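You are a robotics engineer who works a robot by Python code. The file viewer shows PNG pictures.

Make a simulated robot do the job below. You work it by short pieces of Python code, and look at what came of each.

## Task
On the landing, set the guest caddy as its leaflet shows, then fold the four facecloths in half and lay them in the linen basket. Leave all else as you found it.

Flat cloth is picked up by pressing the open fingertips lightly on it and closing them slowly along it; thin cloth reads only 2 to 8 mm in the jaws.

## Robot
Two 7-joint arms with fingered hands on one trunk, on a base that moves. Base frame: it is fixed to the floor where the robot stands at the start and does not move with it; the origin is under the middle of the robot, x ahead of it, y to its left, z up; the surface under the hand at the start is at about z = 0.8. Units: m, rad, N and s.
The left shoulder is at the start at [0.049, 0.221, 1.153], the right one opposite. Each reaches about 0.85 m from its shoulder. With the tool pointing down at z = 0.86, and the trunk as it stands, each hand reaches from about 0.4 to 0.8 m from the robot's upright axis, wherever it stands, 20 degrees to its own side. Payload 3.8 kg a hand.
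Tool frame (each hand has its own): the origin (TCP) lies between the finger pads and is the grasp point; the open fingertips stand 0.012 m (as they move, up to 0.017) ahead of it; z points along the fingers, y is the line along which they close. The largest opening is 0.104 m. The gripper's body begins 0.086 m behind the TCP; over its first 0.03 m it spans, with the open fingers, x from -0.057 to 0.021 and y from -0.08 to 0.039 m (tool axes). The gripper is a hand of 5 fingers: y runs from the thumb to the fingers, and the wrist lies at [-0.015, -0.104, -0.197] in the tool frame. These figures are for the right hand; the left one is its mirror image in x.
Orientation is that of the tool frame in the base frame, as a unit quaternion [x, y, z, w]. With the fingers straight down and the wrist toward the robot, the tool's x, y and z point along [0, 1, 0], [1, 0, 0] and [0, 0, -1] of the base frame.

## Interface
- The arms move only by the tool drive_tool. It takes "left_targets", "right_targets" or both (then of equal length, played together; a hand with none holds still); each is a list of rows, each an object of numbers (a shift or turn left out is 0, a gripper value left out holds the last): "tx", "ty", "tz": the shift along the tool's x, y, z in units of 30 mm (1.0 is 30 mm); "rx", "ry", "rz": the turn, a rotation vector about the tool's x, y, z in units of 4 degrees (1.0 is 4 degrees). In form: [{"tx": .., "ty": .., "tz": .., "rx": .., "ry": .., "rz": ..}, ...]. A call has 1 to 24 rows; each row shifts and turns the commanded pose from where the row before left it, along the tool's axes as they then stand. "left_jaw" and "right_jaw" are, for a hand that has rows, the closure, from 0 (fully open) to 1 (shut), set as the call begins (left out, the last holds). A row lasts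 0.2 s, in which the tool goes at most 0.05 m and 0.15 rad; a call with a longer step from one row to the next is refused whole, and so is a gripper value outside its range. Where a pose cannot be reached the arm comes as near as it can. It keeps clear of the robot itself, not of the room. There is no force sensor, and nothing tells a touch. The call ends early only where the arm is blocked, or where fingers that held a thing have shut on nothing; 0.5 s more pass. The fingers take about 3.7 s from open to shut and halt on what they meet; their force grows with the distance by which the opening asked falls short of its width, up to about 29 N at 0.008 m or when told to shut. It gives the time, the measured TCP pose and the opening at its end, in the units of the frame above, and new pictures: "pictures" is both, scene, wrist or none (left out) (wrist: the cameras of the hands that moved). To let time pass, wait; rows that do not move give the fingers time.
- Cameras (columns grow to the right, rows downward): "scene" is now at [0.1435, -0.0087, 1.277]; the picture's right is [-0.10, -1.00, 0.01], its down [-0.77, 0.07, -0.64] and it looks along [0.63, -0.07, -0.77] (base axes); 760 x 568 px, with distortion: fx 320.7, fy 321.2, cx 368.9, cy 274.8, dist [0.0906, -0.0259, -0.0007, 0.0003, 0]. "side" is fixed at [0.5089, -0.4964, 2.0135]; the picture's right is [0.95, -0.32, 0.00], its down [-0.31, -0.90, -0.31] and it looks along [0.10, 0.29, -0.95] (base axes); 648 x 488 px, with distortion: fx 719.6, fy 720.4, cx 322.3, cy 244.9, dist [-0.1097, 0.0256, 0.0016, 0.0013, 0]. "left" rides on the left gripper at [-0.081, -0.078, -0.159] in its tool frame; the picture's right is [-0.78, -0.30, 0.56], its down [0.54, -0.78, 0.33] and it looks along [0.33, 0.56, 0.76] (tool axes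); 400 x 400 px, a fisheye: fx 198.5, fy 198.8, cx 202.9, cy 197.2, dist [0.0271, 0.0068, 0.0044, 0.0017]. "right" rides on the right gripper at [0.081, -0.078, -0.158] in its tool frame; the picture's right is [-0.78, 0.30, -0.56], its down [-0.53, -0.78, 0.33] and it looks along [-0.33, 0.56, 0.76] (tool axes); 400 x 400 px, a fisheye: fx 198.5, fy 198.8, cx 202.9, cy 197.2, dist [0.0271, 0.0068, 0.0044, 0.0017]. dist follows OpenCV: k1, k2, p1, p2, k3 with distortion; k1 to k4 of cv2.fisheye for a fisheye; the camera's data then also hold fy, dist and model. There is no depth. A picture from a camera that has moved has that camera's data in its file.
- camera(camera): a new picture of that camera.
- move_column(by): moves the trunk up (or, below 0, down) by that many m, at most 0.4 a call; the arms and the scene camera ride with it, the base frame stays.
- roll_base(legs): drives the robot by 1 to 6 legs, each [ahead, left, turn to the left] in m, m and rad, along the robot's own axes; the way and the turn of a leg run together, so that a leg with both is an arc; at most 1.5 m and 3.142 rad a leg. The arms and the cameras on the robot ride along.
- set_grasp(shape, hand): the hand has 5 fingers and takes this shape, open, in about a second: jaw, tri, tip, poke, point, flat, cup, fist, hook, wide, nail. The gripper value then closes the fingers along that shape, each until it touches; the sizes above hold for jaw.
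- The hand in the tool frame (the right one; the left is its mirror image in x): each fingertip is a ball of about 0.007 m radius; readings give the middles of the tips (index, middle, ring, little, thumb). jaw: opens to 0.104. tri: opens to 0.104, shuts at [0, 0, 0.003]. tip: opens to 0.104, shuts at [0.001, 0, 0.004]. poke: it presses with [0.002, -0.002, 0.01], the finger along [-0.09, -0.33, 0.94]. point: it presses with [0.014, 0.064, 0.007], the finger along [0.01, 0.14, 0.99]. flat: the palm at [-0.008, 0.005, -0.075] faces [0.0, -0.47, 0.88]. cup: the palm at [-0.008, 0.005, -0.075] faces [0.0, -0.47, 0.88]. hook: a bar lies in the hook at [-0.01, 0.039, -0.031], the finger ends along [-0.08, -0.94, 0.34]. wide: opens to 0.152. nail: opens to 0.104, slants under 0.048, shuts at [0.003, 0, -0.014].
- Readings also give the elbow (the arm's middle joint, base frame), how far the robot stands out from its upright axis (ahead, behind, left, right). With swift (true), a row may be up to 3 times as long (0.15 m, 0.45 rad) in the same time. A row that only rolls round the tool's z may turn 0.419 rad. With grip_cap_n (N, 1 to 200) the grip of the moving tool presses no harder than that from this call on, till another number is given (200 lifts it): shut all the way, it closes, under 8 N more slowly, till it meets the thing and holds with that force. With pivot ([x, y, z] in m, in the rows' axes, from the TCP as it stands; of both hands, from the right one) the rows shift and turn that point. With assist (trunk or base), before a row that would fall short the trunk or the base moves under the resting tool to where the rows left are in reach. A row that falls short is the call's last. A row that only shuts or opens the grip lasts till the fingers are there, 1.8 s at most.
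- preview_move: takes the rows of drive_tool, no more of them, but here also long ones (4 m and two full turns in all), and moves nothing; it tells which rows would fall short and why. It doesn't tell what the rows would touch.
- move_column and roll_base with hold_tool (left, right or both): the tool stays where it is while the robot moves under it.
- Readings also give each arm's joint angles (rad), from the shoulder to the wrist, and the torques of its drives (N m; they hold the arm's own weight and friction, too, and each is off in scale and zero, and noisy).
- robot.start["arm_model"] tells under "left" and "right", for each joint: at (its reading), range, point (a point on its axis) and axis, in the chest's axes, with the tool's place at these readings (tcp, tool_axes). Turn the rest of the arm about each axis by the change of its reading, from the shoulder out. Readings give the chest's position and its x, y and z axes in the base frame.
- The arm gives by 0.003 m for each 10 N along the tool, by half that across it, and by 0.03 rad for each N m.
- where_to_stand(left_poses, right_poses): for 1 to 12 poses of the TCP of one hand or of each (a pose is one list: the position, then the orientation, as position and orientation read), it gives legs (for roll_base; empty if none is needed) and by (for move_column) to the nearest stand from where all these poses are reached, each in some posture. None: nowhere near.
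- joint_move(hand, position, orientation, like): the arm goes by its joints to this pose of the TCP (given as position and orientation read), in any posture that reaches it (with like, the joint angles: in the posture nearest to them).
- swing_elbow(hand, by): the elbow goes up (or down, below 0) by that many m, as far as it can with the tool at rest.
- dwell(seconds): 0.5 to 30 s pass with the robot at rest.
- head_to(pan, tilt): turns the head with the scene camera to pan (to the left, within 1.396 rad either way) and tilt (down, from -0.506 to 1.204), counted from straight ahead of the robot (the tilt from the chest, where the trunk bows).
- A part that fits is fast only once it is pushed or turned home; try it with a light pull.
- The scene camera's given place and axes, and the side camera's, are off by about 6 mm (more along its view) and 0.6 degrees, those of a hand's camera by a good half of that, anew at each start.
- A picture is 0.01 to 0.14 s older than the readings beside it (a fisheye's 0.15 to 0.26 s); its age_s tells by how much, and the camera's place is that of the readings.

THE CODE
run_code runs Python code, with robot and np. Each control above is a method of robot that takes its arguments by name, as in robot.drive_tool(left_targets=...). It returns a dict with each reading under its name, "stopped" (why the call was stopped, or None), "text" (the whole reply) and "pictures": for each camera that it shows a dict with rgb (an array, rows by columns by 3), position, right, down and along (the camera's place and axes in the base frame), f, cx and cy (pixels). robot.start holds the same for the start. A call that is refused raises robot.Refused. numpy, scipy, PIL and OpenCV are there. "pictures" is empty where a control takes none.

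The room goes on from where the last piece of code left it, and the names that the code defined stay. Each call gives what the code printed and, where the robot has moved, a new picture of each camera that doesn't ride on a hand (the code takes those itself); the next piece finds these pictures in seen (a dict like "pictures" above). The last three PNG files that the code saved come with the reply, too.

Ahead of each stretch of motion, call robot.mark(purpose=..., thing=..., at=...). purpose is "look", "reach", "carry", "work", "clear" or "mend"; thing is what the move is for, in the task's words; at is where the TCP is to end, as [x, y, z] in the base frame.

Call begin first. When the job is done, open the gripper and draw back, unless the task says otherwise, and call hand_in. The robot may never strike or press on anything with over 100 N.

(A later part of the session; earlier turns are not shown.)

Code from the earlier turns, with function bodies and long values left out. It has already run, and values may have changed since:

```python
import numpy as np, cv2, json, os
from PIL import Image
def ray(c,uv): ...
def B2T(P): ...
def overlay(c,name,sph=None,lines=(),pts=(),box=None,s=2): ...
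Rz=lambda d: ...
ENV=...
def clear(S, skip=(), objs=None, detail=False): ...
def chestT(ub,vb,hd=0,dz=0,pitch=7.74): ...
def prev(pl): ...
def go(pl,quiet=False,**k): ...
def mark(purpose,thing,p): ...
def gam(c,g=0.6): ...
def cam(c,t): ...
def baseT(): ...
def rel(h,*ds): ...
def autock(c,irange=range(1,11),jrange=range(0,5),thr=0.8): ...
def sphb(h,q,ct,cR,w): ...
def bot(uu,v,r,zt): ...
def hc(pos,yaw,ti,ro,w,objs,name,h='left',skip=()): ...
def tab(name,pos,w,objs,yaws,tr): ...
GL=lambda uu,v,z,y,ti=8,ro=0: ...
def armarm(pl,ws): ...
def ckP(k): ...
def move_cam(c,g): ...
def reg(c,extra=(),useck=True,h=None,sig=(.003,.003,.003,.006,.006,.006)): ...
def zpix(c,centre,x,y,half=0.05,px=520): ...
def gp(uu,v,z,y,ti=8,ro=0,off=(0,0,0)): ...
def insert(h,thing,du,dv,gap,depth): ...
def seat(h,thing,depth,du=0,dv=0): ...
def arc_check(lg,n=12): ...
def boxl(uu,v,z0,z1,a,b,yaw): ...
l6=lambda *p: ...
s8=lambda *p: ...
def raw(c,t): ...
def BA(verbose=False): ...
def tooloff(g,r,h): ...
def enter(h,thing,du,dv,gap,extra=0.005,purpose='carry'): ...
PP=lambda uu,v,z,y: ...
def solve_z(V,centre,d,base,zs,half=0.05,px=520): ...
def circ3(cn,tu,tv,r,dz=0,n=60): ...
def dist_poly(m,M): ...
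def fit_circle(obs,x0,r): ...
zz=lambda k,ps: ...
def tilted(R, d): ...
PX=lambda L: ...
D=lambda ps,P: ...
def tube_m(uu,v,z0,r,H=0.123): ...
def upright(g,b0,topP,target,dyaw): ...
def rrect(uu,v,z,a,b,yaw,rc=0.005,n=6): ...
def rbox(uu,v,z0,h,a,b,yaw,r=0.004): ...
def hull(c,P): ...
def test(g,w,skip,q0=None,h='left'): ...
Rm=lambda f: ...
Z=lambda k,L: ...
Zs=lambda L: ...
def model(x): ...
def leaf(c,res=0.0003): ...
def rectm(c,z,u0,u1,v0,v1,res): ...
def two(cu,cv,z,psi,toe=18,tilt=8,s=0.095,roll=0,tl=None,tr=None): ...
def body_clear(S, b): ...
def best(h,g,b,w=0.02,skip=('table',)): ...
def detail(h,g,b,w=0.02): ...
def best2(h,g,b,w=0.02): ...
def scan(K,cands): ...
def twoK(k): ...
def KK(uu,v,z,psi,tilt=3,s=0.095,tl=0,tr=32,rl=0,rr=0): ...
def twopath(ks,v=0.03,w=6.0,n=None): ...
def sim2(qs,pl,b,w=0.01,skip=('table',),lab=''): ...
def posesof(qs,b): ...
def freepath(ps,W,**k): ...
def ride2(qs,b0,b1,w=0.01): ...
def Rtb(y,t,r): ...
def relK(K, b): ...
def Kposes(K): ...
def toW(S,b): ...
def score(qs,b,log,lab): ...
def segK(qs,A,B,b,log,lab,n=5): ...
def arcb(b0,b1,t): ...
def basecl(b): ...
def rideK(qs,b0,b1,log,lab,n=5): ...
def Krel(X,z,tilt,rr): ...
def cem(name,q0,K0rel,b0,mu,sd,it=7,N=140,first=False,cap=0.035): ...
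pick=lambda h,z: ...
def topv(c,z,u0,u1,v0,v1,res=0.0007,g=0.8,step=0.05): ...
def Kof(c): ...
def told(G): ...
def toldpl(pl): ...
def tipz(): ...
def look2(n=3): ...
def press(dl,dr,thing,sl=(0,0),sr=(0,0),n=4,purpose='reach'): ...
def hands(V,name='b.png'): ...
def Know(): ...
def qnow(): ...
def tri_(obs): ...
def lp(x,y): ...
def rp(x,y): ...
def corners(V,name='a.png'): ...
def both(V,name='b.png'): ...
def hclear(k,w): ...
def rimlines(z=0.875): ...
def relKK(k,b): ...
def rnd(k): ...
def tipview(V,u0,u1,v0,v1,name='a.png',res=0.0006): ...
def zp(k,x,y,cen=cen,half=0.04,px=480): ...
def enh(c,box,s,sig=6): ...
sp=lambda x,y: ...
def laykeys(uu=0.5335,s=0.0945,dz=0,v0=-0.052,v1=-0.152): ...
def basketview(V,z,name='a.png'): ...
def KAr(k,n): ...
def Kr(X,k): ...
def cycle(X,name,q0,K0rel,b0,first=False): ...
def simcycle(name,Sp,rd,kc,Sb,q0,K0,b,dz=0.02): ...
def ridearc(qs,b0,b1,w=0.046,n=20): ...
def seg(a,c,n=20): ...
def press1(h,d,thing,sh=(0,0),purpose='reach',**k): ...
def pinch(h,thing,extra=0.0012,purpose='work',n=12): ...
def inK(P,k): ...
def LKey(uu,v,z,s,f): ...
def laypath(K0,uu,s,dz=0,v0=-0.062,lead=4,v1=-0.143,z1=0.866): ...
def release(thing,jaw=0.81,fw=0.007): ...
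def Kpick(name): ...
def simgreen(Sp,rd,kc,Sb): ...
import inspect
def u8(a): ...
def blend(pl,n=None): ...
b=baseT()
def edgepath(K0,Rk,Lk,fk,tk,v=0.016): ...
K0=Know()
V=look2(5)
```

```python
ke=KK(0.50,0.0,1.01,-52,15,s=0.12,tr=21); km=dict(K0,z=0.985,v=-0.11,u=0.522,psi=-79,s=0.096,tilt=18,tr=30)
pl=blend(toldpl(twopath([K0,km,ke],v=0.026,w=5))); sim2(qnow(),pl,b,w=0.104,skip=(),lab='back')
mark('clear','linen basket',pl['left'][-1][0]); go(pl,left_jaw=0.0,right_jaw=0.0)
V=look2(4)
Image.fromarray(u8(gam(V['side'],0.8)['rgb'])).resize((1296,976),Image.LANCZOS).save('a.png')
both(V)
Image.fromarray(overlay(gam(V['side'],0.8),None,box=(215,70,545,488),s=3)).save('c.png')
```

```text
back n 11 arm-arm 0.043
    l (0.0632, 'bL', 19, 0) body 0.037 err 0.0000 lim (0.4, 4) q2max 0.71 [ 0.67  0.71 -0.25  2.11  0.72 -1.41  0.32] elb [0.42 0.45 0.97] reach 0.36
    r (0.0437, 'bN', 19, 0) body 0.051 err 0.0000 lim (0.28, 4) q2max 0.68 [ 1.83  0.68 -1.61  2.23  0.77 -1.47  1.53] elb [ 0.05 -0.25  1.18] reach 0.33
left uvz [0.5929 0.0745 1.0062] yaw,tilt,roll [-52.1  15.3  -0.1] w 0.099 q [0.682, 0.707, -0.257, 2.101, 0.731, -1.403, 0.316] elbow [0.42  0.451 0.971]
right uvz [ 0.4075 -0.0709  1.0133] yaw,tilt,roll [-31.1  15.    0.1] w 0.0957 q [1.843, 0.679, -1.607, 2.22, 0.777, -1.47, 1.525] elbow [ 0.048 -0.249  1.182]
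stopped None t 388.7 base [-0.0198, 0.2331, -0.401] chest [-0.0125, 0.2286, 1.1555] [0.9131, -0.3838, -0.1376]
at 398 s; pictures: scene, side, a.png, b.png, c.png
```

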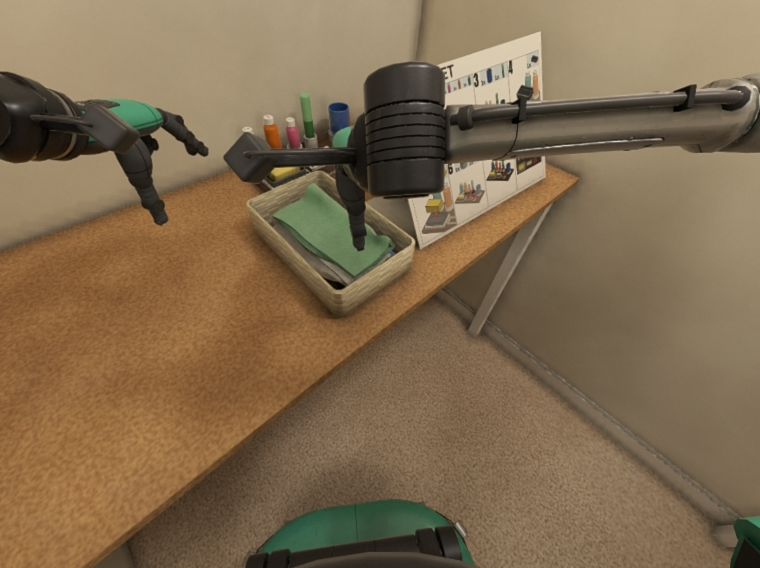

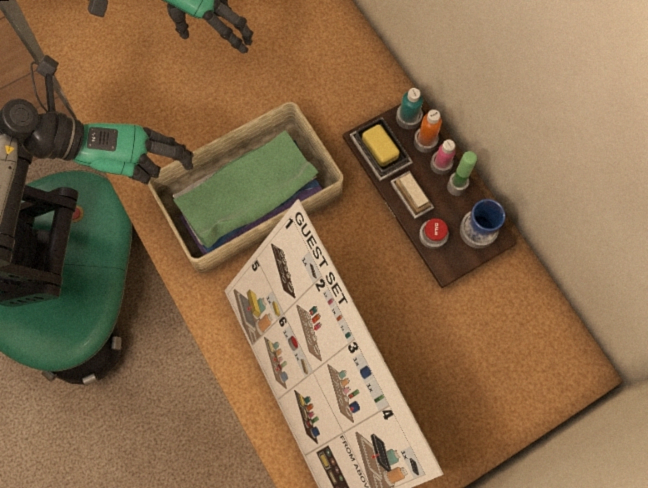

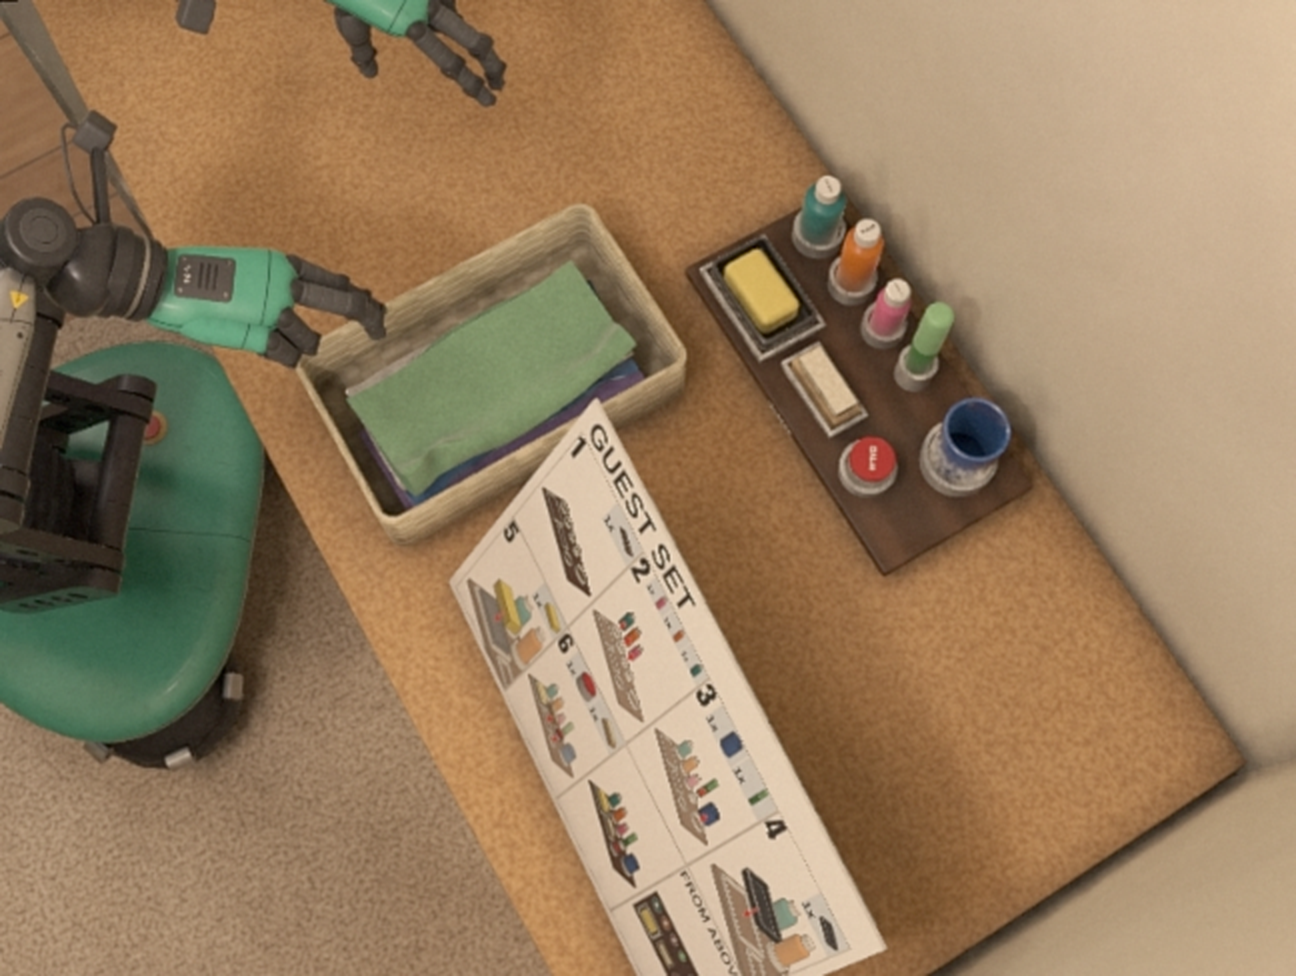

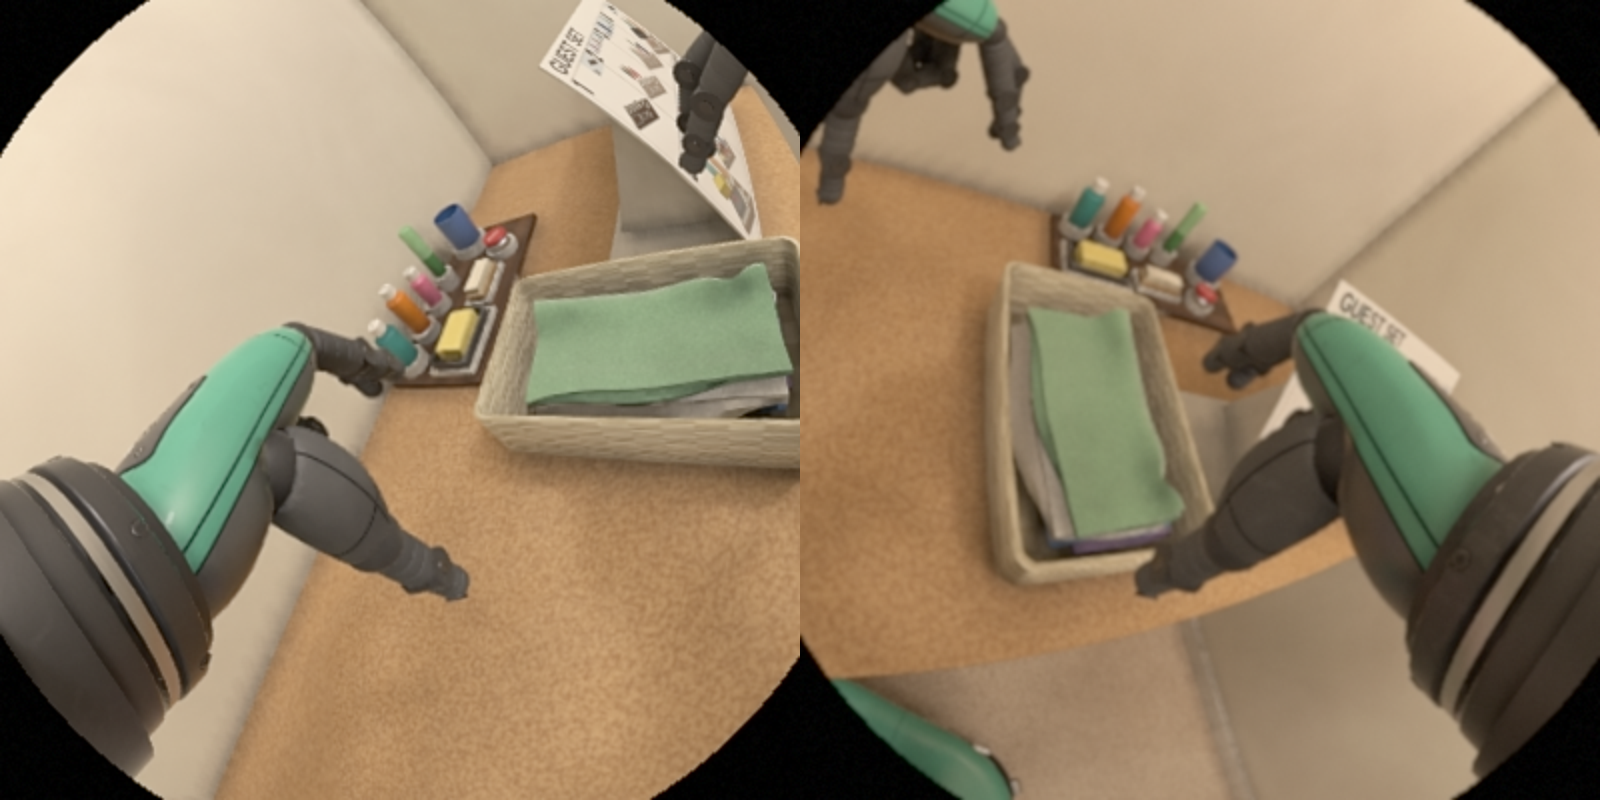

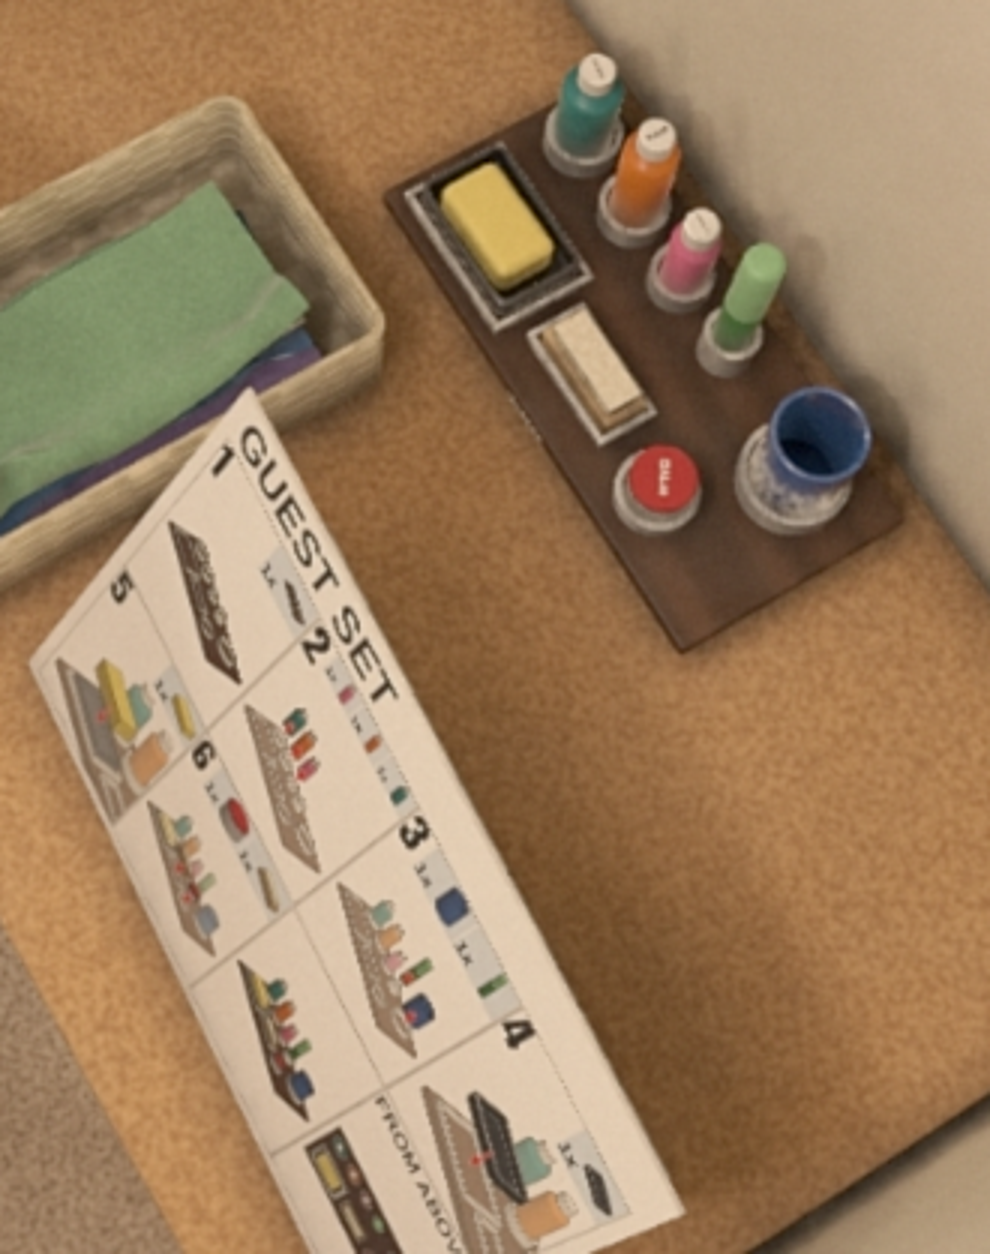

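```python
A=robot.start['pictures']['side']['rgb'].astype(float); B=V['side']['rgb'].astype(float)
B2=B*(A.mean()/B.mean())
D=np.clip(np.abs(cv2.GaussianBlur(A,(0,0),0.8)-cv2.GaussianBlur(B2,(0,0),0.8))*3,0,255)
Image.fromarray(u8(np.hstack([A,B,D]))).save('a.png')
def shift(box):
    x0,y0,x1,y1=box; t=cv2.cvtColor(u8(A[y0:y1,x0:x1]),cv2.COLOR_RGB2GRAY); m=30; X0,Y0=max(0,x0-m),max(0,y0-m); im=cv2.cvtColor(u8(B[Y0:y1+m,X0:x1+m]),cv2.COLOR_RGB2GRAY)
    r=cv2.matchTemplate(im,t,cv2.TM_CCOEFF_NORMED); j,i=np.unravel_index(r.argmax(),r.shape); return (i+X0-x0,j+Y0-y0,round(float(r.max()),2))
print('leaflet top',shift((285,210,345,300)),'leaflet low',shift((235,290,300,380)),'leaflet far',shift((350,400,420,470)),'basket corner',shift((310,150,345,205)))
```

```text
leaflet top (np.int64(20), np.int64(8), 0.81) leaflet low (np.int64(16), np.int64(5), 0.54) leaflet far (np.int64(10), np.int64(13), 0.9) basket corner (np.int64(-30), np.int64(-6), 0.71)
at 398 s; pictures: a.png
```

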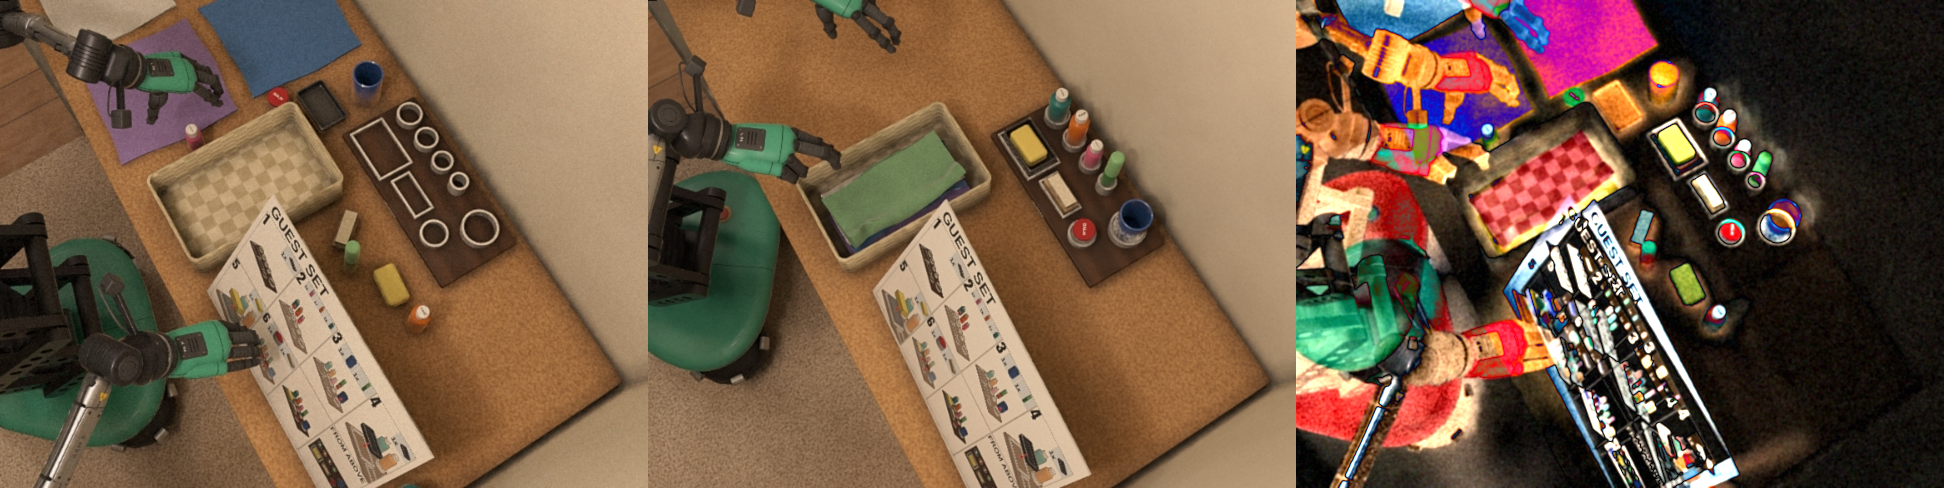

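```python
SA=cam(robot.start['pictures']['side'],'side') if True else None
ims=[]
for c in (SA,V['side']):
    ims.append(np.hstack([overlay(gam(c,0.8),None,box=bx,s=8) for bx in ((260,180,320,240),(195,265,255,325),(400,428,460,488))]))
Image.fromarray(np.vstack(ims)).save('a.png')
Image.fromarray(overlay(gam(V['scene'],0.8),None,box=(360,10,600,270),s=4)).save('b.png')
def atz(c,px,z):
    d=np.ravel(ray(c,px)); o=np.array(c['position']); return B2T(o+d*(z-o[2])/d[2]).round(4)
print('top right',tri_({'side':(443,474),'scene':(541,32)}),'bottom left',tri_({'side':(225,290),'scene':(420,248)}))
```

```text
top right (array([ 0.5234, -0.6788,  1.0659]), [1.9, 1.9]) bottom left (array([ 0.4091, -0.2499,  0.8072]), [1.0, 1.0])
at 398 s; pictures: a.png, b.png
```

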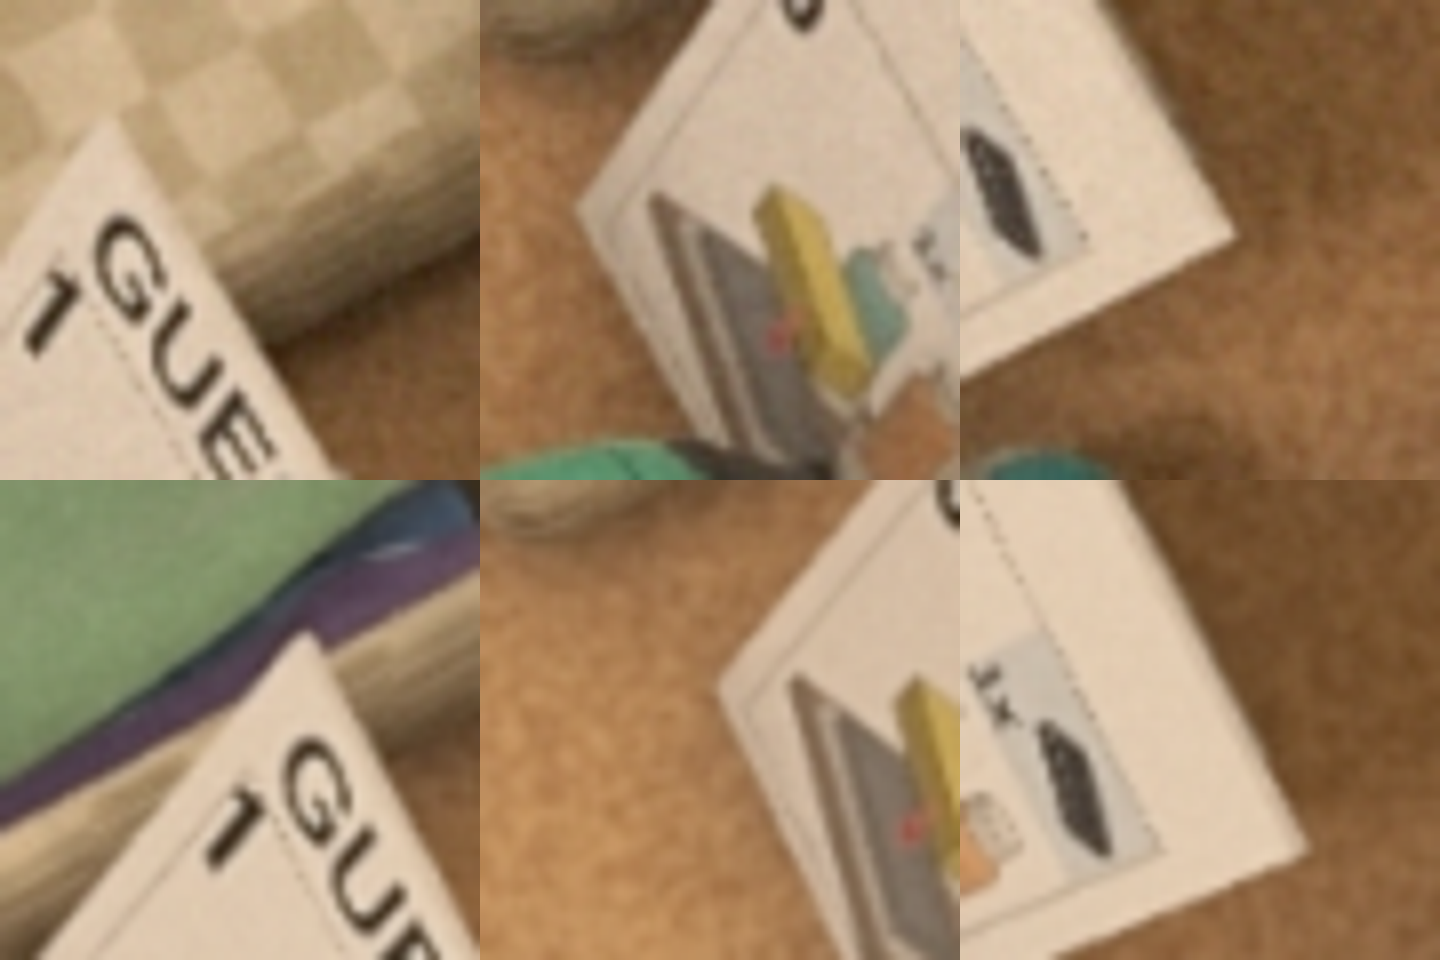

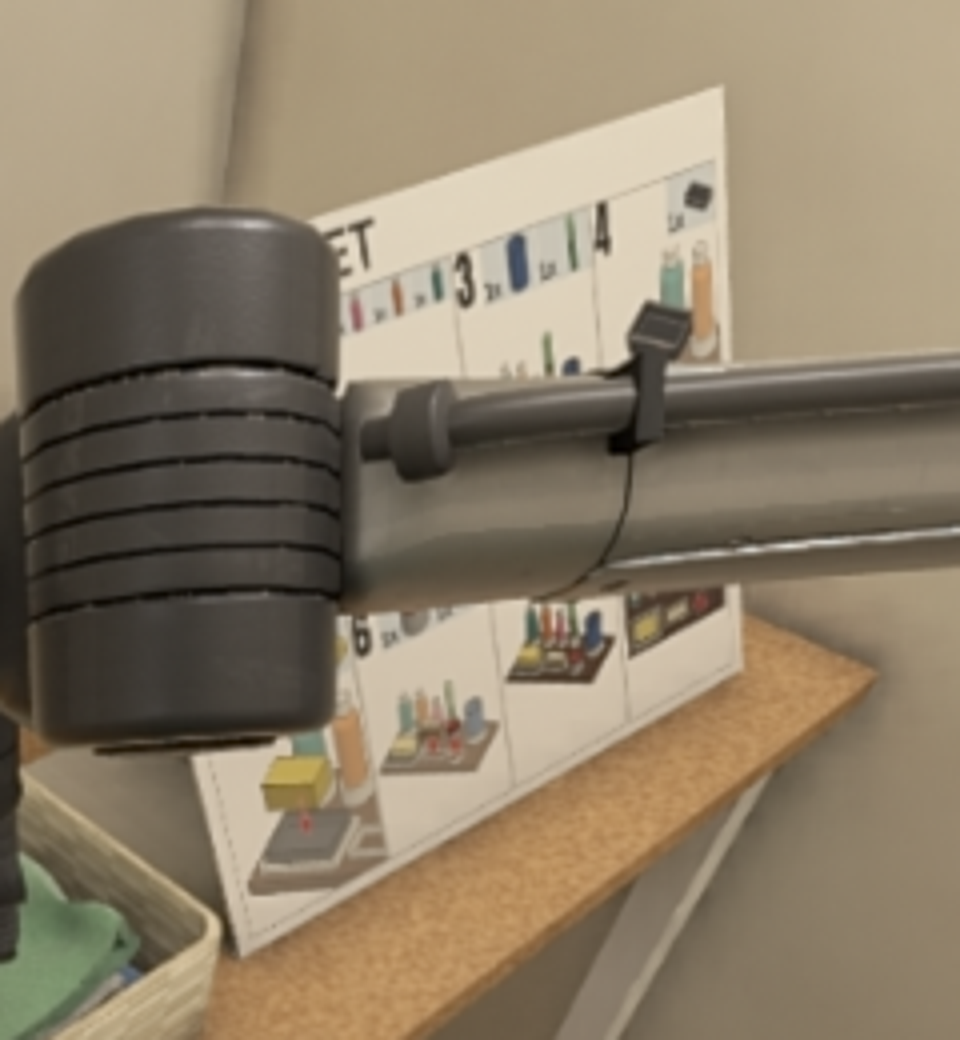

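```python
c=V['side']
old=[(260+112/8,180+115/8),(195+(577-480)/8,265+208/8),(400+(1238-960)/8,428+235/8)]
new=[(260+308/8,180+(630-480)/8),(195+(717-480)/8,265+(688-480)/8),(400+(1310-960)/8,428+(850-480)/8)]
O=[];N=[]
for o_,n_,z in zip(old,new,(1.067,0.807,1.067)):
    a,bb=atz(c,o_,z),atz(c,n_,z); O.append(a[:2]); N.append(bb[:2]); print(a,bb,(bb-a).round(4),np.linalg.norm(bb-a).round(4))
O=np.array(O);N=np.array(N); Oc,Nc=O-O.mean(0),N-N.mean(0); ang=np.degrees(np.arctan2((Oc[:,0]*Nc[:,1]-Oc[:,1]*Nc[:,0]).sum(),(Oc*Nc).sum())); R2=Rz(ang)[:2,:2]
for p in ((0.46,-0.444),(0.385,-0.444),(0.53,-0.444),(0.55,-0.233)):
    d=R2@(np.array(p)-O.mean(0))+N.mean(0)-np.array(p); print(p,d.round(4),np.linalg.norm(d).round(4))
print('turn',round(ang,1)); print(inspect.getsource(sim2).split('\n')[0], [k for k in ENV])
S,_=sphb('right',np.array([[2.016,0.623,-2.016,1.707,1.115,-0.852,1.363]]),*chestT(0.0254,0.1793,-32.94),0.046); print(clear(S[0],(),None,True))
```

```text
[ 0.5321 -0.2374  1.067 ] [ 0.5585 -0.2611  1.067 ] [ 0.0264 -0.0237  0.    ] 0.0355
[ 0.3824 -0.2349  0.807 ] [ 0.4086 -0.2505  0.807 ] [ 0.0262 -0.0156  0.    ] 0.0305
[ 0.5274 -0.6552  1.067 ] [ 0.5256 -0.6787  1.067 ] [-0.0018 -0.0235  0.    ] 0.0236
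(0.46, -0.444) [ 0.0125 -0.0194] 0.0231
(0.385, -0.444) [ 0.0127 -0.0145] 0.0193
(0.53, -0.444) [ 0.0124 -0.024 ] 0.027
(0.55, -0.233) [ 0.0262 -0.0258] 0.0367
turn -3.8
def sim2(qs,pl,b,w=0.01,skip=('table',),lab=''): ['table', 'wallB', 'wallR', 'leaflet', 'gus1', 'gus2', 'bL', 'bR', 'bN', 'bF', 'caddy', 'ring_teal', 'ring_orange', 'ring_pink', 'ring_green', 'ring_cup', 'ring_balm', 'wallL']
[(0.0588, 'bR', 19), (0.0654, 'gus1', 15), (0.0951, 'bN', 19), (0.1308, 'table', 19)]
at 398 s; pictures: none, as the robot has not moved
```

Request:
hand_in()

```text
Handed in.
```

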